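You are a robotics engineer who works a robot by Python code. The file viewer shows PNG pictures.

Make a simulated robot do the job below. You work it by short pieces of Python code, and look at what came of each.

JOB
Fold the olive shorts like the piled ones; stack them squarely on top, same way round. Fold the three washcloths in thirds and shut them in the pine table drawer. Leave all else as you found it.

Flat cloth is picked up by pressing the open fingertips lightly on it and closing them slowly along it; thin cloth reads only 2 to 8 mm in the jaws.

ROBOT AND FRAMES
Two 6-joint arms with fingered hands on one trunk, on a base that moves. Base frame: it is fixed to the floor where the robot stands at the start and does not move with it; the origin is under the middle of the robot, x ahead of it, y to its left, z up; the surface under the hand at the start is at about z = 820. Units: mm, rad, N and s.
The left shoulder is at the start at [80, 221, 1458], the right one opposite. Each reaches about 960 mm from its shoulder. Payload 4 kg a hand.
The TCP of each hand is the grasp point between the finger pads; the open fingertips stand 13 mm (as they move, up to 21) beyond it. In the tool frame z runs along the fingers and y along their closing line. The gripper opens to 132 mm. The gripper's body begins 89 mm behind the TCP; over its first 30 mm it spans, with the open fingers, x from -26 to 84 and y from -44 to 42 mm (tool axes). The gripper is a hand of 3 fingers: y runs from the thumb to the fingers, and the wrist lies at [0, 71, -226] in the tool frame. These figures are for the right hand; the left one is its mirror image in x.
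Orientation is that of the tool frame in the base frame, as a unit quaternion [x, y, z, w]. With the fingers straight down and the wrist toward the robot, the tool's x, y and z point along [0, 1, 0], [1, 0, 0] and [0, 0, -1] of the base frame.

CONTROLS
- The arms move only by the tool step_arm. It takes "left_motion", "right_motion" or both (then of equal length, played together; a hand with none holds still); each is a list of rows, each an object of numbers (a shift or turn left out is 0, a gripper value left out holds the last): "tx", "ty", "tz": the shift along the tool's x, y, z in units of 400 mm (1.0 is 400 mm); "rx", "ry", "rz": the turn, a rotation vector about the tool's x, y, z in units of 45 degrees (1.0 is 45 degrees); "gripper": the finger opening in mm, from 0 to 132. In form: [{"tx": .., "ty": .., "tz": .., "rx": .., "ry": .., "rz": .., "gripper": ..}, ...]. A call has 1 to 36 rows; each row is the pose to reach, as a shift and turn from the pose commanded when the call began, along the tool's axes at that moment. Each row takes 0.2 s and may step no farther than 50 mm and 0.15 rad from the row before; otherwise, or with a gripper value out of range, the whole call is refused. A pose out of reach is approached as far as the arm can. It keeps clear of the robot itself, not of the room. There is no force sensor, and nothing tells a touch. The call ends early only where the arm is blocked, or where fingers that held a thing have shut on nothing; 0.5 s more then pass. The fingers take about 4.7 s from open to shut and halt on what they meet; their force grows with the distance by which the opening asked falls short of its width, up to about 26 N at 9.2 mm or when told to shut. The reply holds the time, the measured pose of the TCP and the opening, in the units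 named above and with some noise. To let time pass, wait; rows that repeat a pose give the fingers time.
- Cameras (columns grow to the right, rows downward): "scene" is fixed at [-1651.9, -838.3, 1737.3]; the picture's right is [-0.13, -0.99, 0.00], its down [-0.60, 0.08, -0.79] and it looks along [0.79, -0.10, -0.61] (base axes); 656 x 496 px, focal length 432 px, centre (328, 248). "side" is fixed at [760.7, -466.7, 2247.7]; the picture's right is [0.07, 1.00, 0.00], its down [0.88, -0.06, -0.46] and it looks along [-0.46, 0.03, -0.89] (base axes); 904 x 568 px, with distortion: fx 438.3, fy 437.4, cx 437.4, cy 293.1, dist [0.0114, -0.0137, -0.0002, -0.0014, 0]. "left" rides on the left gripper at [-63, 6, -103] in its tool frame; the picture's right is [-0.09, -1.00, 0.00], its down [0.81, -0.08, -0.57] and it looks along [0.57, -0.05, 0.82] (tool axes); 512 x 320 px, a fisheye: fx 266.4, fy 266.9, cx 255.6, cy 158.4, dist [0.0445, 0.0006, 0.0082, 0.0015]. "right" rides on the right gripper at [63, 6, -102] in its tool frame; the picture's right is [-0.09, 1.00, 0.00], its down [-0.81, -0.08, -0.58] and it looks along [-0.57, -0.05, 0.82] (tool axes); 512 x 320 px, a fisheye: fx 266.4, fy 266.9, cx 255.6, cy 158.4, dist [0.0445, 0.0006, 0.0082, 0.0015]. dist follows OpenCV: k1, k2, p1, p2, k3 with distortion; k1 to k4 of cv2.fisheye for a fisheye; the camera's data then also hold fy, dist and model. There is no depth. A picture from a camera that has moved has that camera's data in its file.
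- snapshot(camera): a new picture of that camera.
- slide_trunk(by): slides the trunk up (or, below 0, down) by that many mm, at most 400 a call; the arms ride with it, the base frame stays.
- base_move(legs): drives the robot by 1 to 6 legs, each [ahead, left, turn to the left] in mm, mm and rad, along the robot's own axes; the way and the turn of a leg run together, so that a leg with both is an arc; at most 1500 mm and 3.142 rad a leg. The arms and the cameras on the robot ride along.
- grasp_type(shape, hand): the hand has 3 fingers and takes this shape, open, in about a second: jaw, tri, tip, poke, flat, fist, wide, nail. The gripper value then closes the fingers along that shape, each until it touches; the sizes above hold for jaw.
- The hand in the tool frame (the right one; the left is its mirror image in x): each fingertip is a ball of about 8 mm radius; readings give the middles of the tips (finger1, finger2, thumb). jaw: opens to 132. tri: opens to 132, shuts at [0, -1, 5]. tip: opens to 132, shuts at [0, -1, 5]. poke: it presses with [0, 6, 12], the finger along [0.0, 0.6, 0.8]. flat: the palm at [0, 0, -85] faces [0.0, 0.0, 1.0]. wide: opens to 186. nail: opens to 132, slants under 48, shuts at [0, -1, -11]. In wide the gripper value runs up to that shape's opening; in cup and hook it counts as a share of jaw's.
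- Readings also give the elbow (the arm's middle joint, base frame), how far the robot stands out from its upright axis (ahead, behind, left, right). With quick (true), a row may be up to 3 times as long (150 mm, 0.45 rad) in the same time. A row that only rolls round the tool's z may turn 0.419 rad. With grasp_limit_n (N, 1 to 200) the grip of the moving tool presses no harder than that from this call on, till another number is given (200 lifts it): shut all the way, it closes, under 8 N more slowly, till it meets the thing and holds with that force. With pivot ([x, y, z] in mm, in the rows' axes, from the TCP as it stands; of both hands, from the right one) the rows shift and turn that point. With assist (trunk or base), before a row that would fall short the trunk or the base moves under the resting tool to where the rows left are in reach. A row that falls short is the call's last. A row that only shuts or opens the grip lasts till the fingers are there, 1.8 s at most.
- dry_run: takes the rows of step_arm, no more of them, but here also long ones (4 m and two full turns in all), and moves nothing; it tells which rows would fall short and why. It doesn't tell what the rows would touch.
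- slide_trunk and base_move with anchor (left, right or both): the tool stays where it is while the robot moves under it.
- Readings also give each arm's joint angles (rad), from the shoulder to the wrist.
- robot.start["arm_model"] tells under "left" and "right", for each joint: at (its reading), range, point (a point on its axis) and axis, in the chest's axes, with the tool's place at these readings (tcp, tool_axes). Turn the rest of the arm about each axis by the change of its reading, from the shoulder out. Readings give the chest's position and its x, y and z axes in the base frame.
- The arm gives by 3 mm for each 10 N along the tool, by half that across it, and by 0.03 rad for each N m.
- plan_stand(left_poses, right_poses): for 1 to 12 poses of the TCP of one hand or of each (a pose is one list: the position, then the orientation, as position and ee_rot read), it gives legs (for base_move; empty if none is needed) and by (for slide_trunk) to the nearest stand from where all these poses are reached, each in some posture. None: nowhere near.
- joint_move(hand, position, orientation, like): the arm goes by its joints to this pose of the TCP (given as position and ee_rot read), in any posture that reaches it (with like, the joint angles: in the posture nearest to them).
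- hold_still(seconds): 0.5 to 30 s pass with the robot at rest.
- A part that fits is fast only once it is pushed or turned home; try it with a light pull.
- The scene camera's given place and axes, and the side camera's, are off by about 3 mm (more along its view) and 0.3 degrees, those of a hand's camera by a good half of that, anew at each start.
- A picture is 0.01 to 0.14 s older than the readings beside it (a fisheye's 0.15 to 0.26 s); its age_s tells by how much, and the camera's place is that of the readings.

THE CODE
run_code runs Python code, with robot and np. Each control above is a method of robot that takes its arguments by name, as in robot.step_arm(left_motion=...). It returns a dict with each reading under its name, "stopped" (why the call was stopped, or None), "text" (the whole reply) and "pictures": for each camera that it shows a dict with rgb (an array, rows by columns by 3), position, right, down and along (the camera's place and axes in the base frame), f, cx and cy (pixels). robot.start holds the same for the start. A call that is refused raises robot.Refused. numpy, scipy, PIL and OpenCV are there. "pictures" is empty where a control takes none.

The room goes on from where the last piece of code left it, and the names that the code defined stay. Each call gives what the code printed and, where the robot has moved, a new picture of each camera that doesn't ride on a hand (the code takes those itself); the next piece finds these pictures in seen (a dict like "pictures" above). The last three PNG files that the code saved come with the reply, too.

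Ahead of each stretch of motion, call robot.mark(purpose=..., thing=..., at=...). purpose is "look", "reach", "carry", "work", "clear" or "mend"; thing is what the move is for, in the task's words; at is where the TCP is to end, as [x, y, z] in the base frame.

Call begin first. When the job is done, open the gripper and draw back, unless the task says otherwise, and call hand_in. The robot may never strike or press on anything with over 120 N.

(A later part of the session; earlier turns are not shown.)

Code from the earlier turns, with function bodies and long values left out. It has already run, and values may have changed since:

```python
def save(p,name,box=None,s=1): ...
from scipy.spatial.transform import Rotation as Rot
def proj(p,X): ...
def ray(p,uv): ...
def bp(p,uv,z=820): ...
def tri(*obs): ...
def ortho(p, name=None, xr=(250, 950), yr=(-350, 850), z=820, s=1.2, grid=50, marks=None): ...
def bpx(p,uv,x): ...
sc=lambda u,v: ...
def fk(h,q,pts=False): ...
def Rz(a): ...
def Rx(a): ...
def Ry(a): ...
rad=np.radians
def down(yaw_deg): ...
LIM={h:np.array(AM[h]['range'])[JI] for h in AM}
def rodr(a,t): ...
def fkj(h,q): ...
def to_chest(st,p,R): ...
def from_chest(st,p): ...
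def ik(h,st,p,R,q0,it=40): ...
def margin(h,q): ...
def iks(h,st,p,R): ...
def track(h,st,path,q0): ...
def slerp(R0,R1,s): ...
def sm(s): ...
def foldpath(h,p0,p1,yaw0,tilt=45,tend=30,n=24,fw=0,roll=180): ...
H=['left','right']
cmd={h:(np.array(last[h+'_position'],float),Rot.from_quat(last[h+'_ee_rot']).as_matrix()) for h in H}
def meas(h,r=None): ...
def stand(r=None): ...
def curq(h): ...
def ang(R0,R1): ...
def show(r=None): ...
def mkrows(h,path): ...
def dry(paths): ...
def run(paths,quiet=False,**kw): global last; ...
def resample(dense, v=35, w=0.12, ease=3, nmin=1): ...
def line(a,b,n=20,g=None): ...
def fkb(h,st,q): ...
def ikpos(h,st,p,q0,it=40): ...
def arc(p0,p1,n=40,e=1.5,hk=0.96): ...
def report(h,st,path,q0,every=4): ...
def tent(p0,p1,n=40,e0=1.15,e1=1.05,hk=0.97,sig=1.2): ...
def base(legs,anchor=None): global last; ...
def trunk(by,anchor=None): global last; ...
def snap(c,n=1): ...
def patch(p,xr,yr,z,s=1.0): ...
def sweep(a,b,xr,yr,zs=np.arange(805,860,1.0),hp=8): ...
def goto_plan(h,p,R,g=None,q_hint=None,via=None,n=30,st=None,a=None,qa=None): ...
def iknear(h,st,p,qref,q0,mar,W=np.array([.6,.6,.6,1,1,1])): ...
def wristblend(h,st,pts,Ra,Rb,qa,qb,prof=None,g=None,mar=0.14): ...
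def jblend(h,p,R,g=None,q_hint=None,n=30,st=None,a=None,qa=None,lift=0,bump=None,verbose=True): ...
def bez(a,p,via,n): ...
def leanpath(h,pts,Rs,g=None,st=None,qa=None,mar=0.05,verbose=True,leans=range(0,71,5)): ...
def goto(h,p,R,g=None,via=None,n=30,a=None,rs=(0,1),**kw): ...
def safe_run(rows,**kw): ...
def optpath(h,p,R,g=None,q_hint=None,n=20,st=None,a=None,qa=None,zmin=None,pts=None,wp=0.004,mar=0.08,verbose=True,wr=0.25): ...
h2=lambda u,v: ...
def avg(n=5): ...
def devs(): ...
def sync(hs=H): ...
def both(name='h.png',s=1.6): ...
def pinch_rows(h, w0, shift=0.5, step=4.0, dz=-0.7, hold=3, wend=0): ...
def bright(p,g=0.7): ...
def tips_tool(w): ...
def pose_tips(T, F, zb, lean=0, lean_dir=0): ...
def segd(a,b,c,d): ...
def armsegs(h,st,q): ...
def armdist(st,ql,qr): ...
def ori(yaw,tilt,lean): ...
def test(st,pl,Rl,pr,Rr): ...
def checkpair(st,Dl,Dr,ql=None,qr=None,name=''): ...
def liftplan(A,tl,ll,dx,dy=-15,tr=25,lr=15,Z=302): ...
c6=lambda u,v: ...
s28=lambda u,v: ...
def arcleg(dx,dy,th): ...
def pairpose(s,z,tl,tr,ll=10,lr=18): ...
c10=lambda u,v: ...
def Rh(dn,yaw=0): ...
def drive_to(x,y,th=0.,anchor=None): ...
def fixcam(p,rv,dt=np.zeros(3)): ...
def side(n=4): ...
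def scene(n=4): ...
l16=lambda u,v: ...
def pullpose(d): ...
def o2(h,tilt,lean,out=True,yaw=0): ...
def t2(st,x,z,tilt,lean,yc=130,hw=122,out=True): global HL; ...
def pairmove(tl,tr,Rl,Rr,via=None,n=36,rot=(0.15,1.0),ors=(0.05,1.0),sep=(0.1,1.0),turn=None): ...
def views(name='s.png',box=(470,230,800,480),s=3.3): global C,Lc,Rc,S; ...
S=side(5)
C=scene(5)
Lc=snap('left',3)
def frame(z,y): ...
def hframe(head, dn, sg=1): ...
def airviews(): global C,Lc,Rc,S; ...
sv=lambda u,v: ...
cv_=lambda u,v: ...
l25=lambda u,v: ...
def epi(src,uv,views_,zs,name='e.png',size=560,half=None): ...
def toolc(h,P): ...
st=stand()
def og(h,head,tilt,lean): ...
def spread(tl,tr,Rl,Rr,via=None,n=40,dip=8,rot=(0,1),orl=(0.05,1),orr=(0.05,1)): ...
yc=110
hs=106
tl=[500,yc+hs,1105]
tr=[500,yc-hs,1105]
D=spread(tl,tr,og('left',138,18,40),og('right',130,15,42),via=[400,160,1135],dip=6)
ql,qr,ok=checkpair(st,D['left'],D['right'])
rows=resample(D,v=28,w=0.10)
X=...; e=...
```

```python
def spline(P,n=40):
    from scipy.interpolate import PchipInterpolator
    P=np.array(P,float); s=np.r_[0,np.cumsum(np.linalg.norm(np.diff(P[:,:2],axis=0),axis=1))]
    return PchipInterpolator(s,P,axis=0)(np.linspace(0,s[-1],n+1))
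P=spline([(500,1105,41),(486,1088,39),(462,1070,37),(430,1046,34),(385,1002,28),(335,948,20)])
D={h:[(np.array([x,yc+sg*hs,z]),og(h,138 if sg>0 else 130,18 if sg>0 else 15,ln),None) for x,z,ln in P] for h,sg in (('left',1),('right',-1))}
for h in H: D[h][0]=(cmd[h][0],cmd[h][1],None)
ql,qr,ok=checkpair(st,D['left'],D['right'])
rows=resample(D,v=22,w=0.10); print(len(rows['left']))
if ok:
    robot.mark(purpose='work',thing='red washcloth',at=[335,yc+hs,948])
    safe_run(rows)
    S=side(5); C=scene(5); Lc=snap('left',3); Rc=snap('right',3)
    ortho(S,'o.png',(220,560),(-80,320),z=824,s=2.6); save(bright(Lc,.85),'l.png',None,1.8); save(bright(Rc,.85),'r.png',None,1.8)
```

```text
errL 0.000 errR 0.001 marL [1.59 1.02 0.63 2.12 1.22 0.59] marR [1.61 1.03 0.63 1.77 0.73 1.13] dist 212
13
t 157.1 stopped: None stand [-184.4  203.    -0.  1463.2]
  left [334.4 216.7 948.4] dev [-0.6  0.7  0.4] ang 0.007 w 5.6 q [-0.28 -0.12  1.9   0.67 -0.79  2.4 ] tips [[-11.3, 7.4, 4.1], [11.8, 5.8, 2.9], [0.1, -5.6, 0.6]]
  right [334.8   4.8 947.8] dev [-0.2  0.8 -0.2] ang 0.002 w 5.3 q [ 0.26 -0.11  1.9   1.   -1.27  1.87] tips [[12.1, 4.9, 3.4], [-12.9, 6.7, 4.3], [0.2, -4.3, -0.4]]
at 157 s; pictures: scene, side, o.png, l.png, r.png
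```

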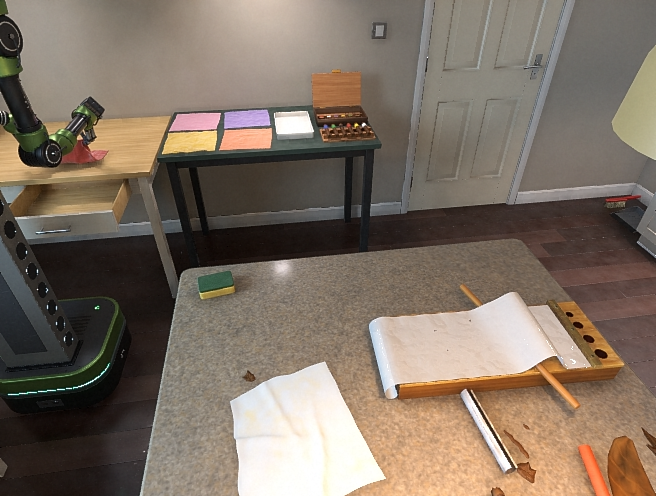

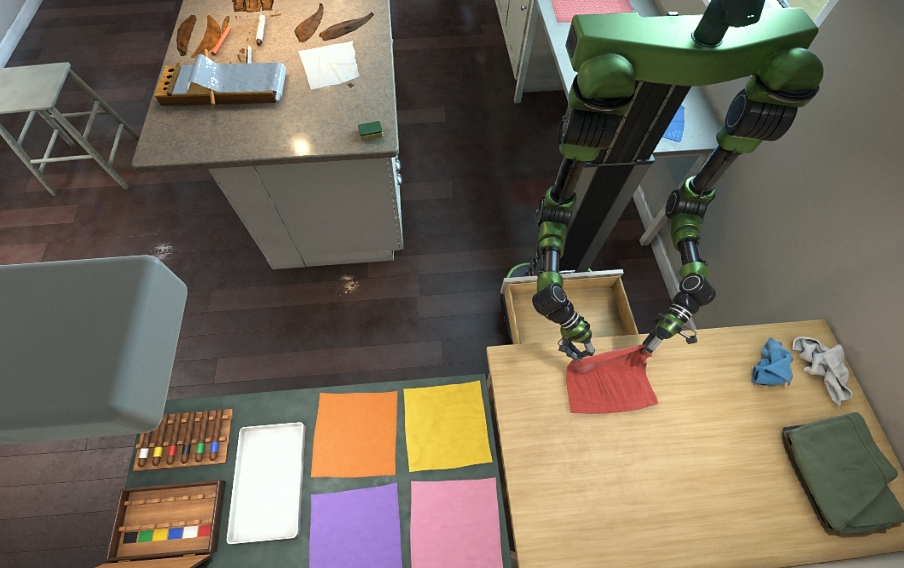

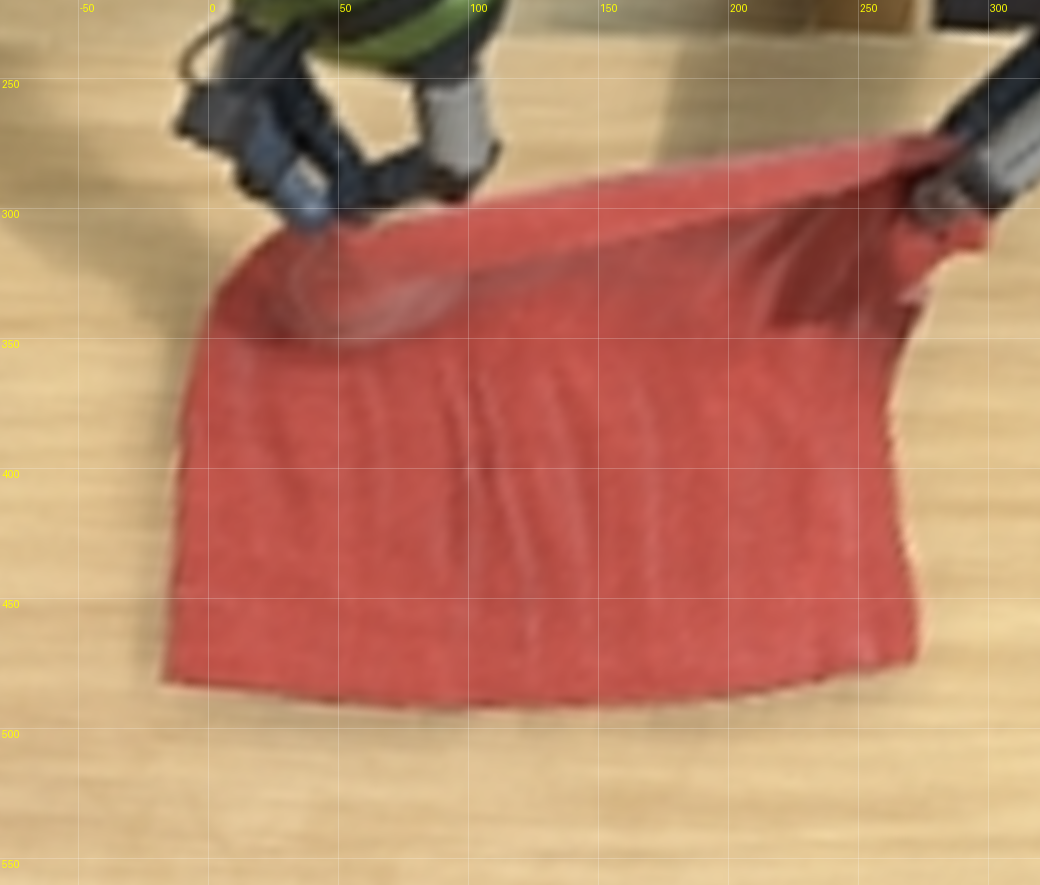

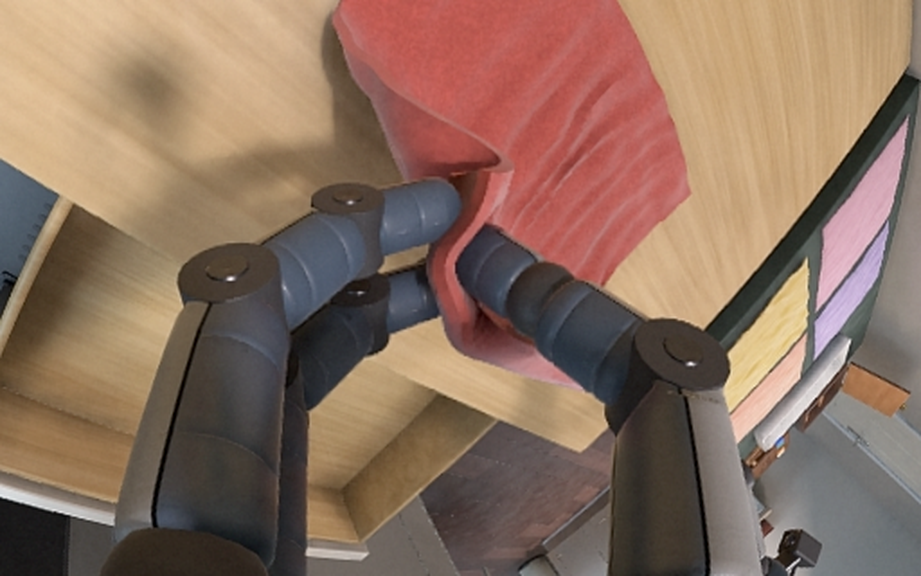

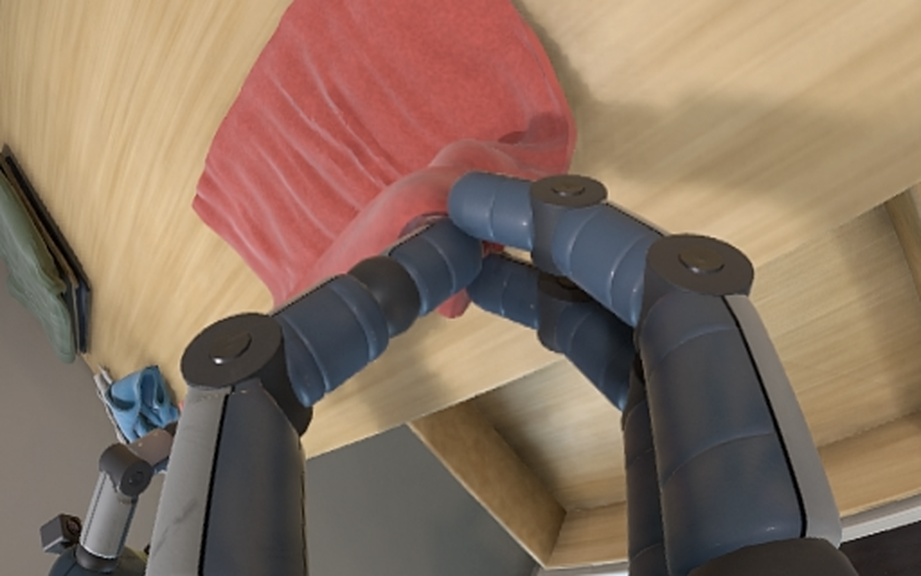

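```python
save(bright(S,.8),'s.png',(555,325,670,420),10); save(bright(C,.8),'c.png',(45,115,120,175),14); save(bright(Rc,.7),'r.png',(150,40,350,200),5)
print(bp(Lc,(688/1.8,192/1.8),824), bp(Lc,(335/1.8,22/1.8),824), bp(Rc,(193/1.8,203/1.8),824))
```

```text
[484.49 -21.22 824.  ] [366.04 251.21 824.  ] [482.96 277.39 824.  ]
at 157 s; pictures: s.png, c.png, r.png
```

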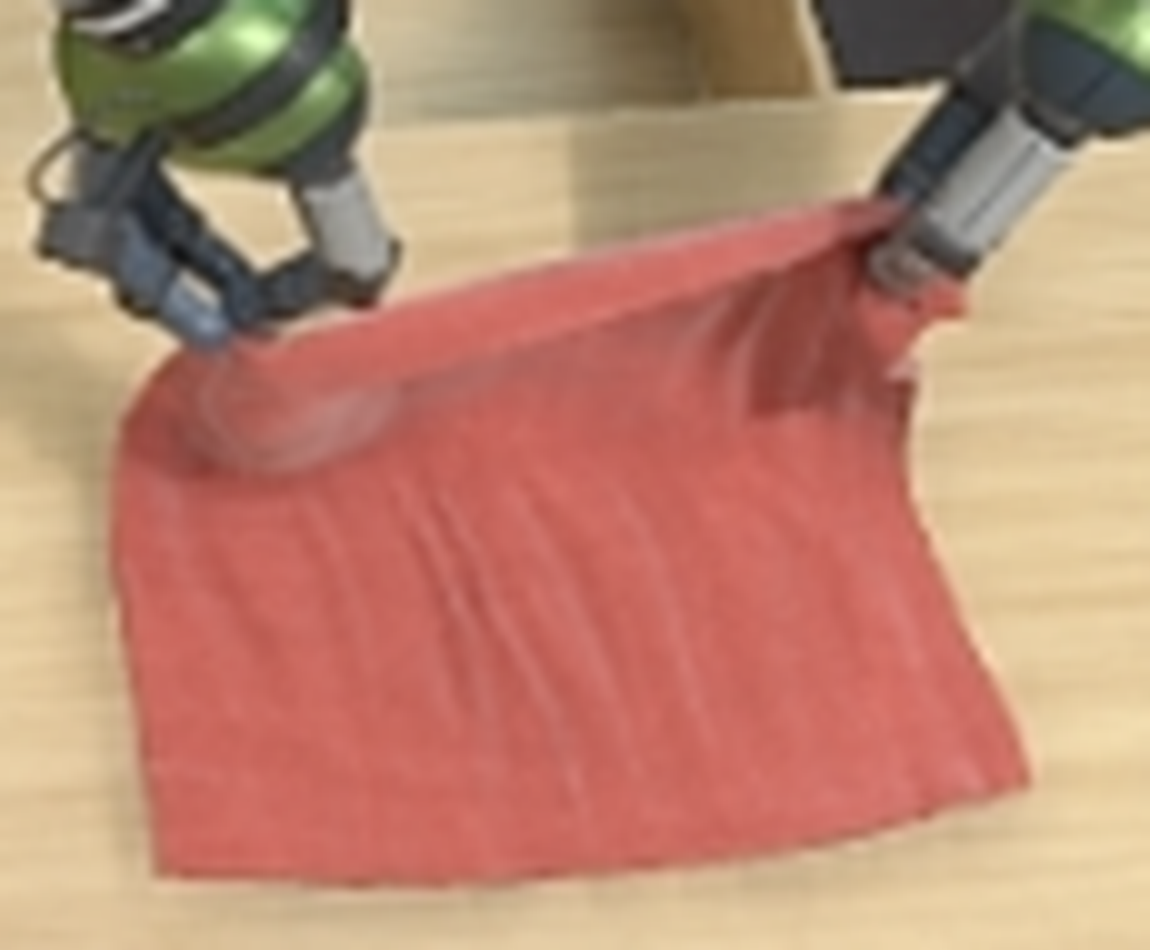

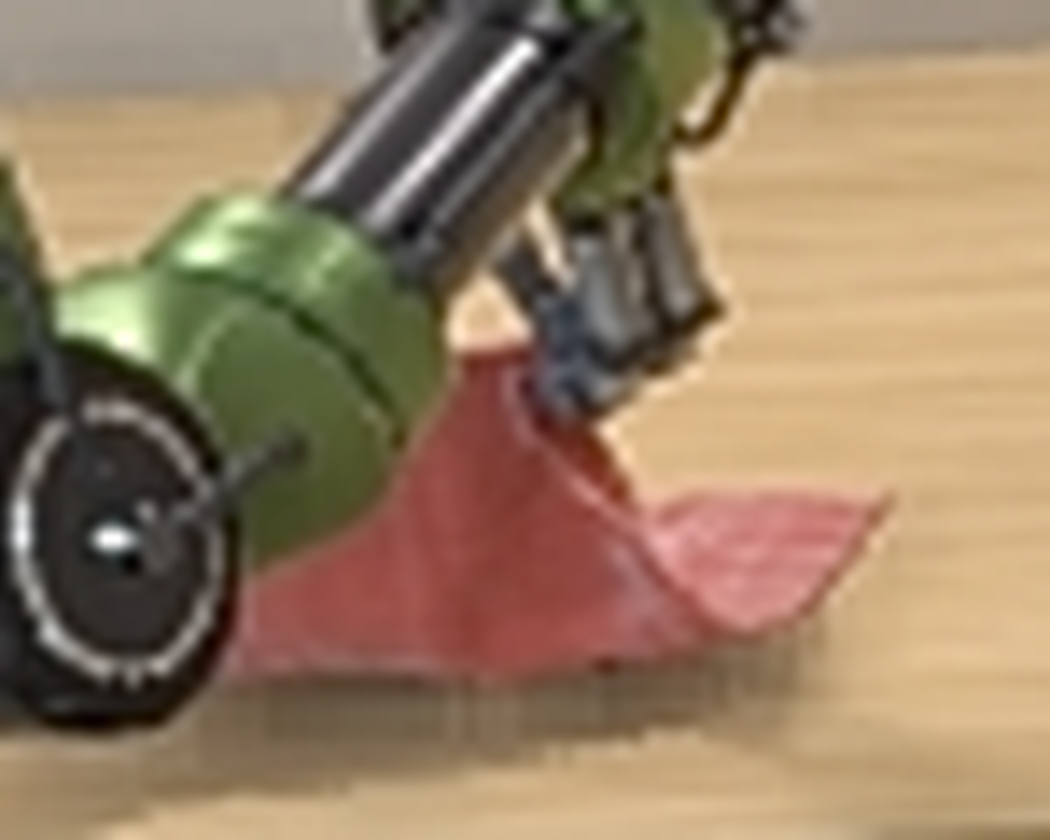

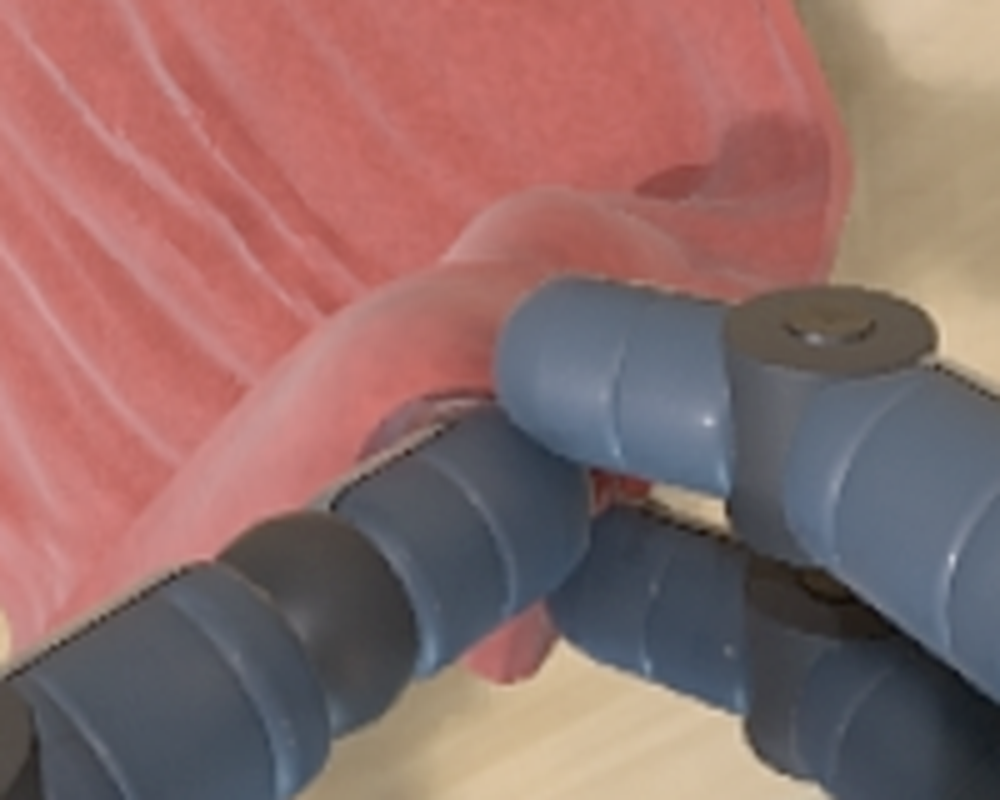

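```python
def curve(K,n=48):
    from scipy.interpolate import CubicSpline
    K=np.array(K,float); return CubicSpline(np.linspace(0,1,len(K)),K,axis=0,bc_type='natural')(np.linspace(0,1,n+1))
# x, y, z, head, tilt, lean
KL=[(335,216,948,138,18,20),(305,222,930,139,15,14),(288,227,908,140,12,8),(308,231,886,141,8,0),(346,234,860,142,4,-9),(372,235,845,143,2,-15)]
KR=[(335,4,948,130,15,20),(305,9,914,130,13,16),(289,14,887,130,11,12),(303,18,870,130,9,8),(332,20,853,130,7,3),(353,20,843,130,5,0)]
D={h:[(k[:3],og(h,*k[3:]),None) for k in curve(K)] for h,K in (('left',KL),('right',KR))}
ql,qr,ok=checkpair(st,D['left'],D['right']); print(max(np.linalg.norm(a[0]-b[0]) for a,b in zip(D['left'],D['right'])))
rows=resample(D,v=18,w=0.10); print(len(rows['left']))
def look(xr=(220,560),yr=(-80,320),z=828,s=2.6):
    global S,C,Lc,Rc
    S=side(5); C=scene(4); Lc=snap('left',3); Rc=snap('right',3)
    ortho(bright(S,.85),'o.png',xr,yr,z=z,s=s); save(bright(Lc,.85),'l.png',None,2); save(bright(Rc,.85),'r.png',None,2)
if ok:
    robot.mark(purpose='work',thing='red washcloth',at=[372,235,845])
    safe_run(rows); look()
```

```text
errL 0.001 errR 0.000 marL [1.54 0.98 0.63 2.19 0.86 0.23] marR [1.61 0.95 0.65 1.86 0.73 0.91] dist 212
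215.8471681537657
13
t 160.8 stopped: None stand [-184.4  203.    -0.  1463.2]
  left [372.3 236.2 844.6] dev [ 0.3  1.2 -0.4] ang 0.005 w 5.3 q [-0.28  0.33  1.22  0.36 -1.14  2.76] tips [[-11.4, 9.5, 3.9], [11.8, 5.8, 2.9], [0.2, -4.9, 1.2]]
  right [353.3  20.4 843.5] dev [0.3 0.4 0.5] ang 0.005 w 4.2 q [ 0.08  0.09  1.51  0.68 -1.22  2.08] tips [[12.1, 4.9, 3.4], [-12.9, 6.7, 4.3], [0.2, -4.3, -0.4]]
at 161 s; pictures: scene, side, o.png, l.png, r.png
```

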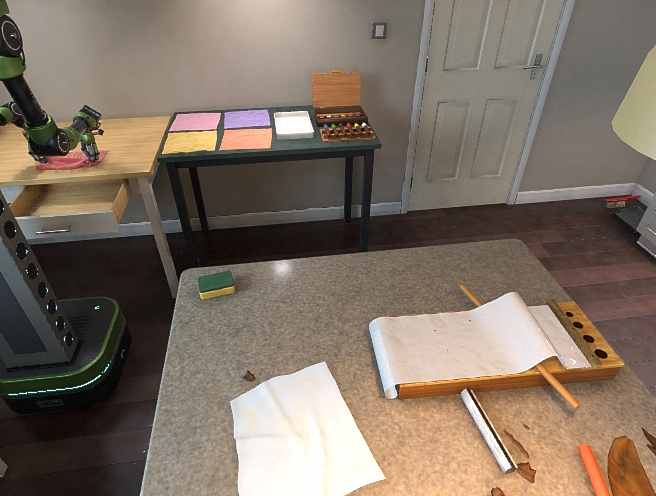

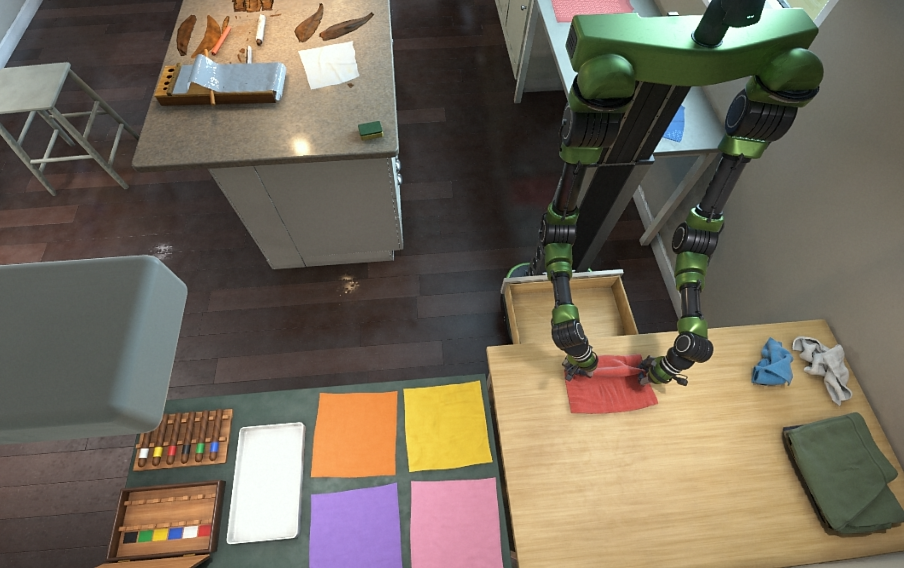

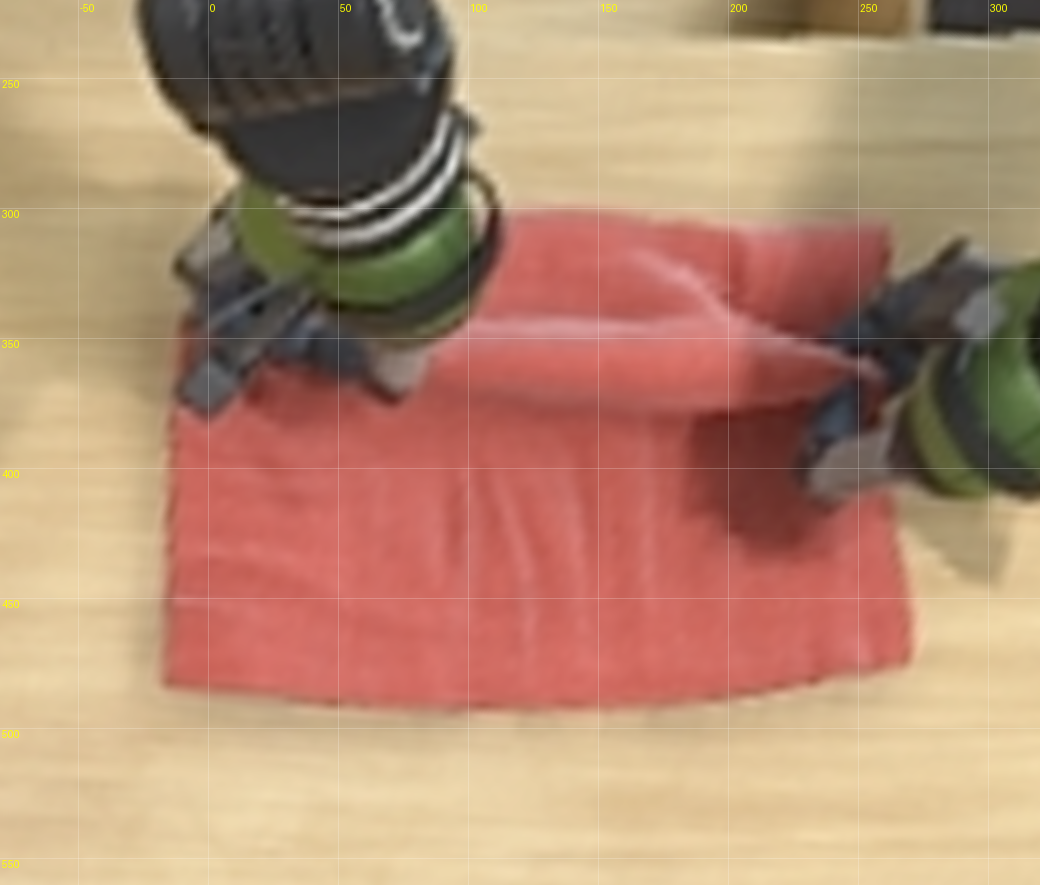

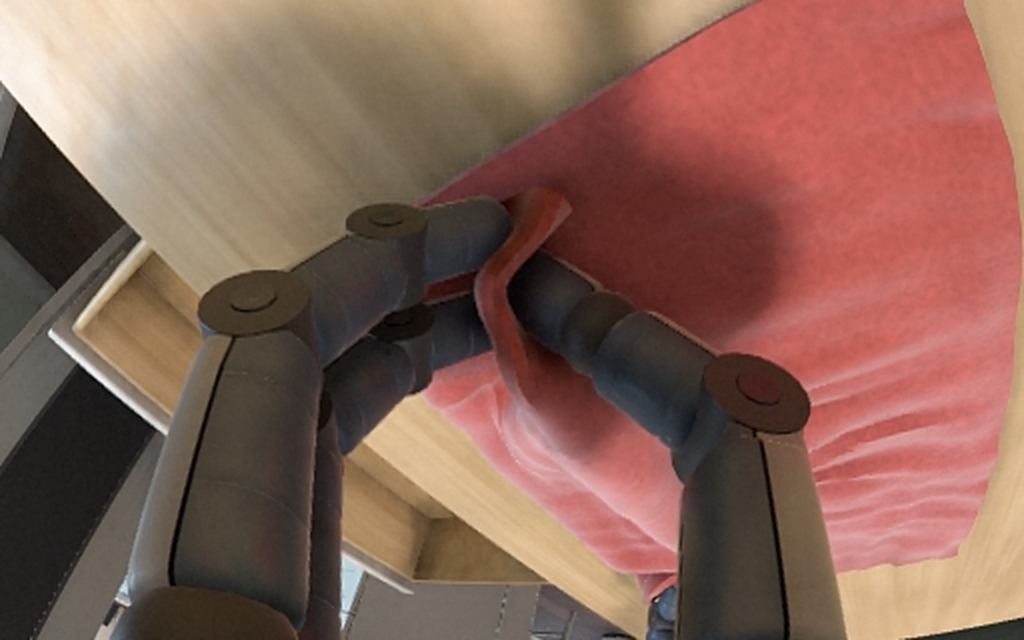

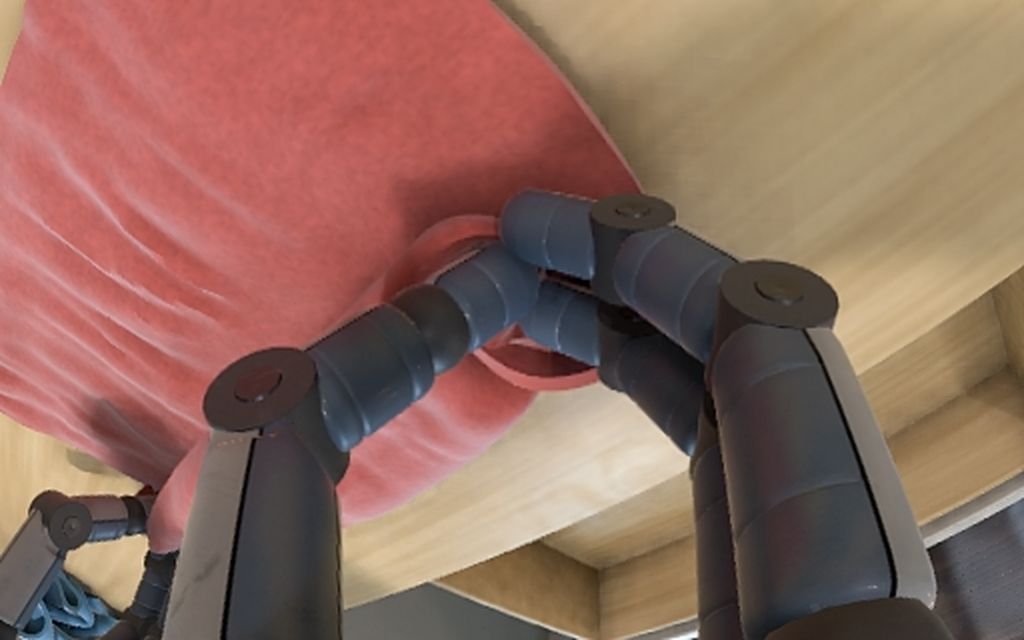

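```python
pl,Rl=cmd['left']; pr,Rr=cmd['right']
V=lambda *a:np.array(a,float)
rel={'left':[(pl+V(3,1,0),Rl,None),(pl+V(6,2,-1),Rl,None),(pl+V(8,1,0),Rl,14.),(pl+V(12,-2,2),Rl,24.)],
     'right':[(pr+V(6,-2,0),Rr,None),(pr+V(12,-5,-1),Rr,None),(pr+V(14,-7,-1),Rr,14.),(pr+V(14,-9,1),Rr,24.)]}
gr={'right':pose_tips((468,48.5),(464,-8),822),'left':pose_tips((464,205),(456,261),822)}
print(gr)
D={h:goto(h,gr[h][0]+V(0,0,45),gr[h][1],g=float(gr[h][2]),a=rel[h][-1][:2],via=[rel[h][-1][0]+V(10,0,55),gr[h][0]+V(-25,0,55)],rs=(0.2,1)) for h in H}
rows=resample(D,v=25,w=0.12); print(len(rows['left']))
robot.mark(purpose='clear',thing='red washcloth',at=rel['left'][-1][0].round().tolist())
if safe_run(rel,quiet=True):
    robot.mark(purpose='reach',thing='red washcloth',at=gr['left'][0].round().tolist())
    safe_run(rows); look()
```

```text
{'right': (array([465.99,  20.09, 834.6 ]), array([[ 1.  , -0.07, -0.  ],
       [-0.07, -1.  , -0.02],
       [-0.  ,  0.02, -1.  ]]), np.float64(40.14141594275341)), 'left': (array([459.98, 233.16, 834.6 ]), array([[-0.99, -0.14, -0.  ],
       [-0.14,  0.99,  0.02],
       [ 0.  ,  0.02, -1.  ]]), np.float64(40.068542494923804))}
left lean 0 err 0.000 q [-0.22  0.53  0.99  0.65 -1.31  1.83] margins [1.59 1.51 0.99 2.23 0.7  0.22] OK
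right lean 0 err 0.000 q [ 0.04  0.53  1.    0.68 -1.53  1.57] margins [1.77 1.28 1.02 2.17 0.49 0.88] OK
11
t 165.2 stopped: None stand [-184.4  203.    -0.  1463.2]
  left [460.3 234.  878.7] dev [ 0.32  0.84 -0.9 ] ang 0.003 w 39.5 q [-0.22  0.55  0.97  0.65 -1.31  1.83] tips [[-12.2, 28.5, 4.5], [12.7, 28.4, 4.5], [0.2, -28.8, 3.8]]
  right [465.9  20.9 879.6] dev [-0.09  0.81 -0.  ] ang 0.003 w 39.5 q [ 0.04  0.54  0.99  0.68 -1.52  1.56] tips [[12.2, 28.7, 5.1], [-12.3, 27.6, 4.3], [-0.8, -29.4, 3.8]]
at 165 s; pictures: scene, side, o.png, l.png, r.png
```

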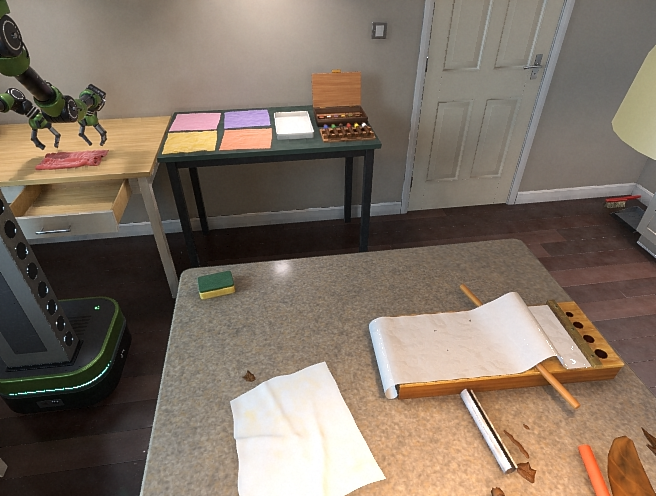

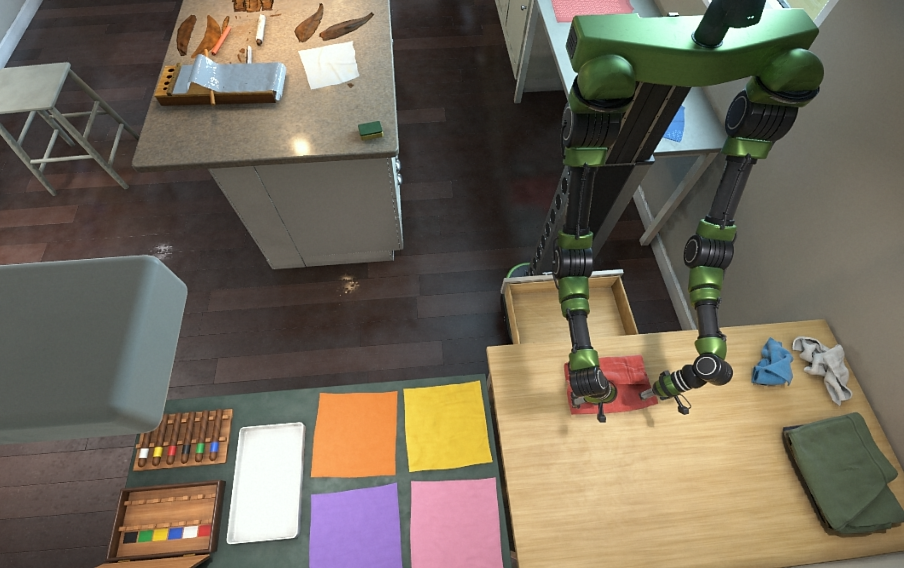

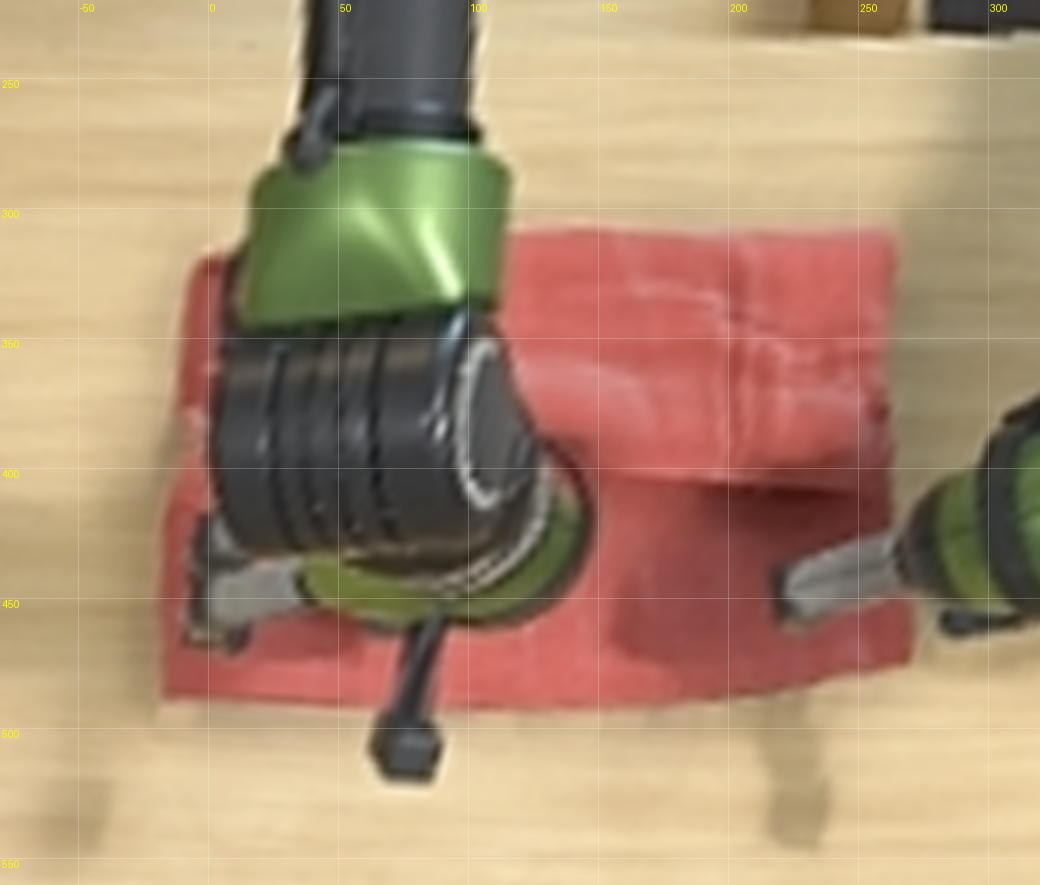

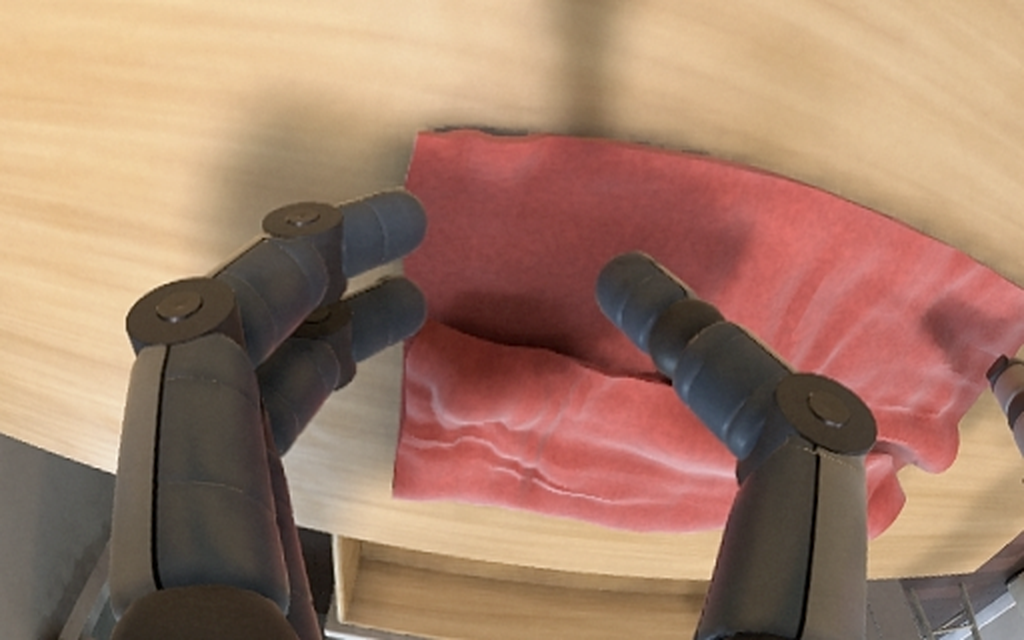

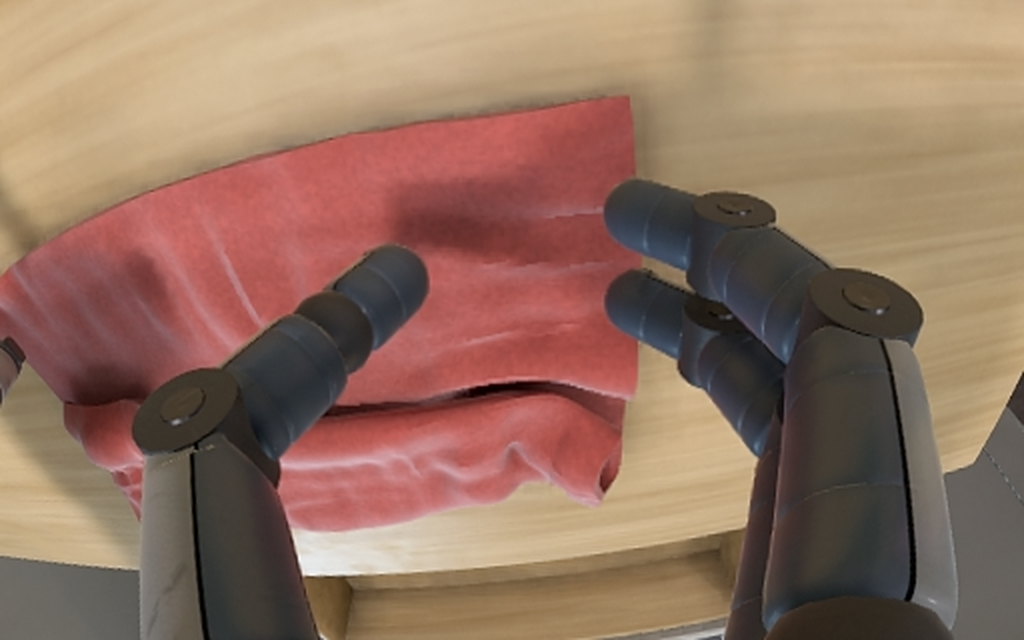

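```python
ortho(bright(Lc,.8),'l.png',(270,520),(-50,310),z=828,s=3.2); ortho(bright(Rc,.8),'r.png',(270,520),(-50,310),z=828,s=3.2)
save(bright(Rc,.75),'z.png',(190,160,340,270),8)
```

```text
at 165 s; pictures: l.png, r.png, z.png
```

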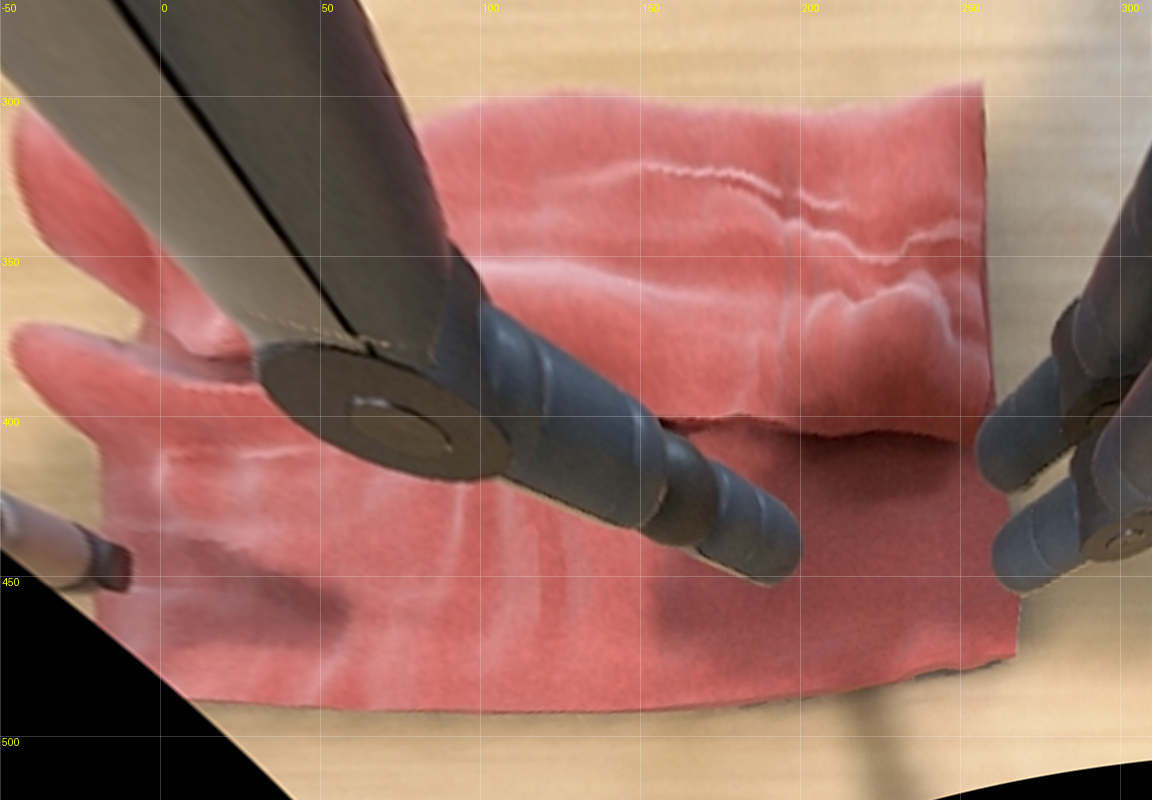

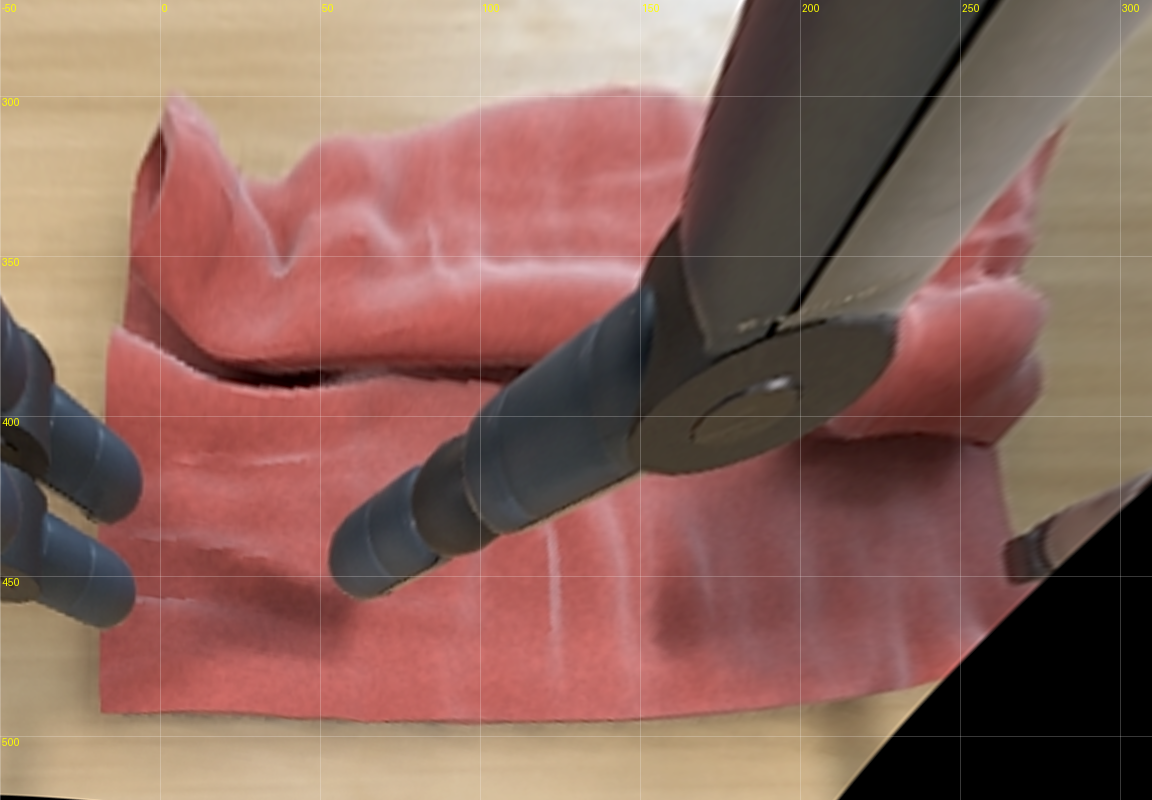

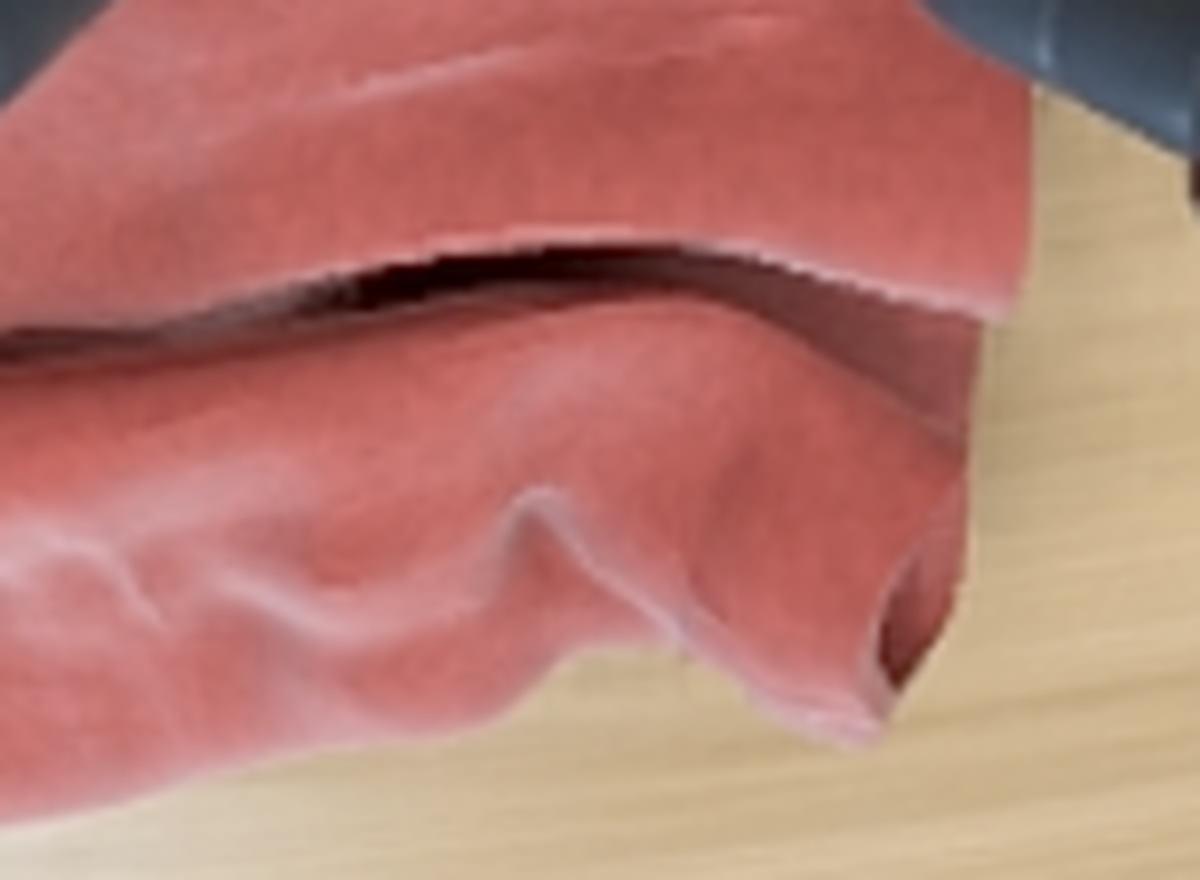

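```python
gr={'right':pose_tips((471,48),(470,-8),821.3),'left':pose_tips((467,203),(457,258.5),821.3)}
D={h:line(cmd[h],gr[h][:2],g=None) for h in H}
rows=resample(D,v=16,w=0.1,ease=2)
robot.mark(purpose='reach',thing='red washcloth',at=gr['left'][0].round().tolist())
safe_run(rows)
rows={h:pinch_rows(h,39.5,shift=-0.4,step=4.0,dz=-0.7,hold=1) for h in H}
safe_run(rows); look()
```

```text
t 166.5 stopped: None stand [-184.4  203.    -0.  1463.5]
  left [462.7 231.3 836.5] dev [0.73 0.39 2.6 ] ang 0.008 w 40.0 q [-0.22  0.6   0.76  0.68 -1.15  1.75] tips [[-12.2, 28.5, 4.5], [12.7, 28.4, 4.5], [0.2, -28.8, 3.8]]
  right [470.7  20.3 836.9] dev [0.2  0.46 3.  ] ang 0.007 w 39.8 q [ 0.04  0.62  0.72  0.69 -1.4   1.4 ] tips [[12.2, 28.7, 5.1], [-12.3, 27.6, 4.3], [-0.8, -29.4, 3.8]]
t 169.3 stopped: None stand [-184.4  203.    -0.  1463.3]
  left [466.2 218.8 834.2] dev [1.78 1.47 1.29] ang 0.007 w 12.0 q [-0.25  0.63  0.69  0.69 -1.11  1.75] tips [[-12.2, 10.1, 2.5], [12.4, 9.3, 2.9], [-0.5, -6.8, -0.5]]
  right [472.2  34.1 834.9] dev [1.46 0.46 1.99] ang 0.007 w 4.8 q [ 0.02  0.63  0.71  0.69 -1.38  1.41] tips [[11.7, 4.8, 3.2], [-11.9, 4.9, 1.7], [0.5, -3.0, 0.3]]
at 169 s; pictures: scene, side, o.png, l.png, r.png
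```

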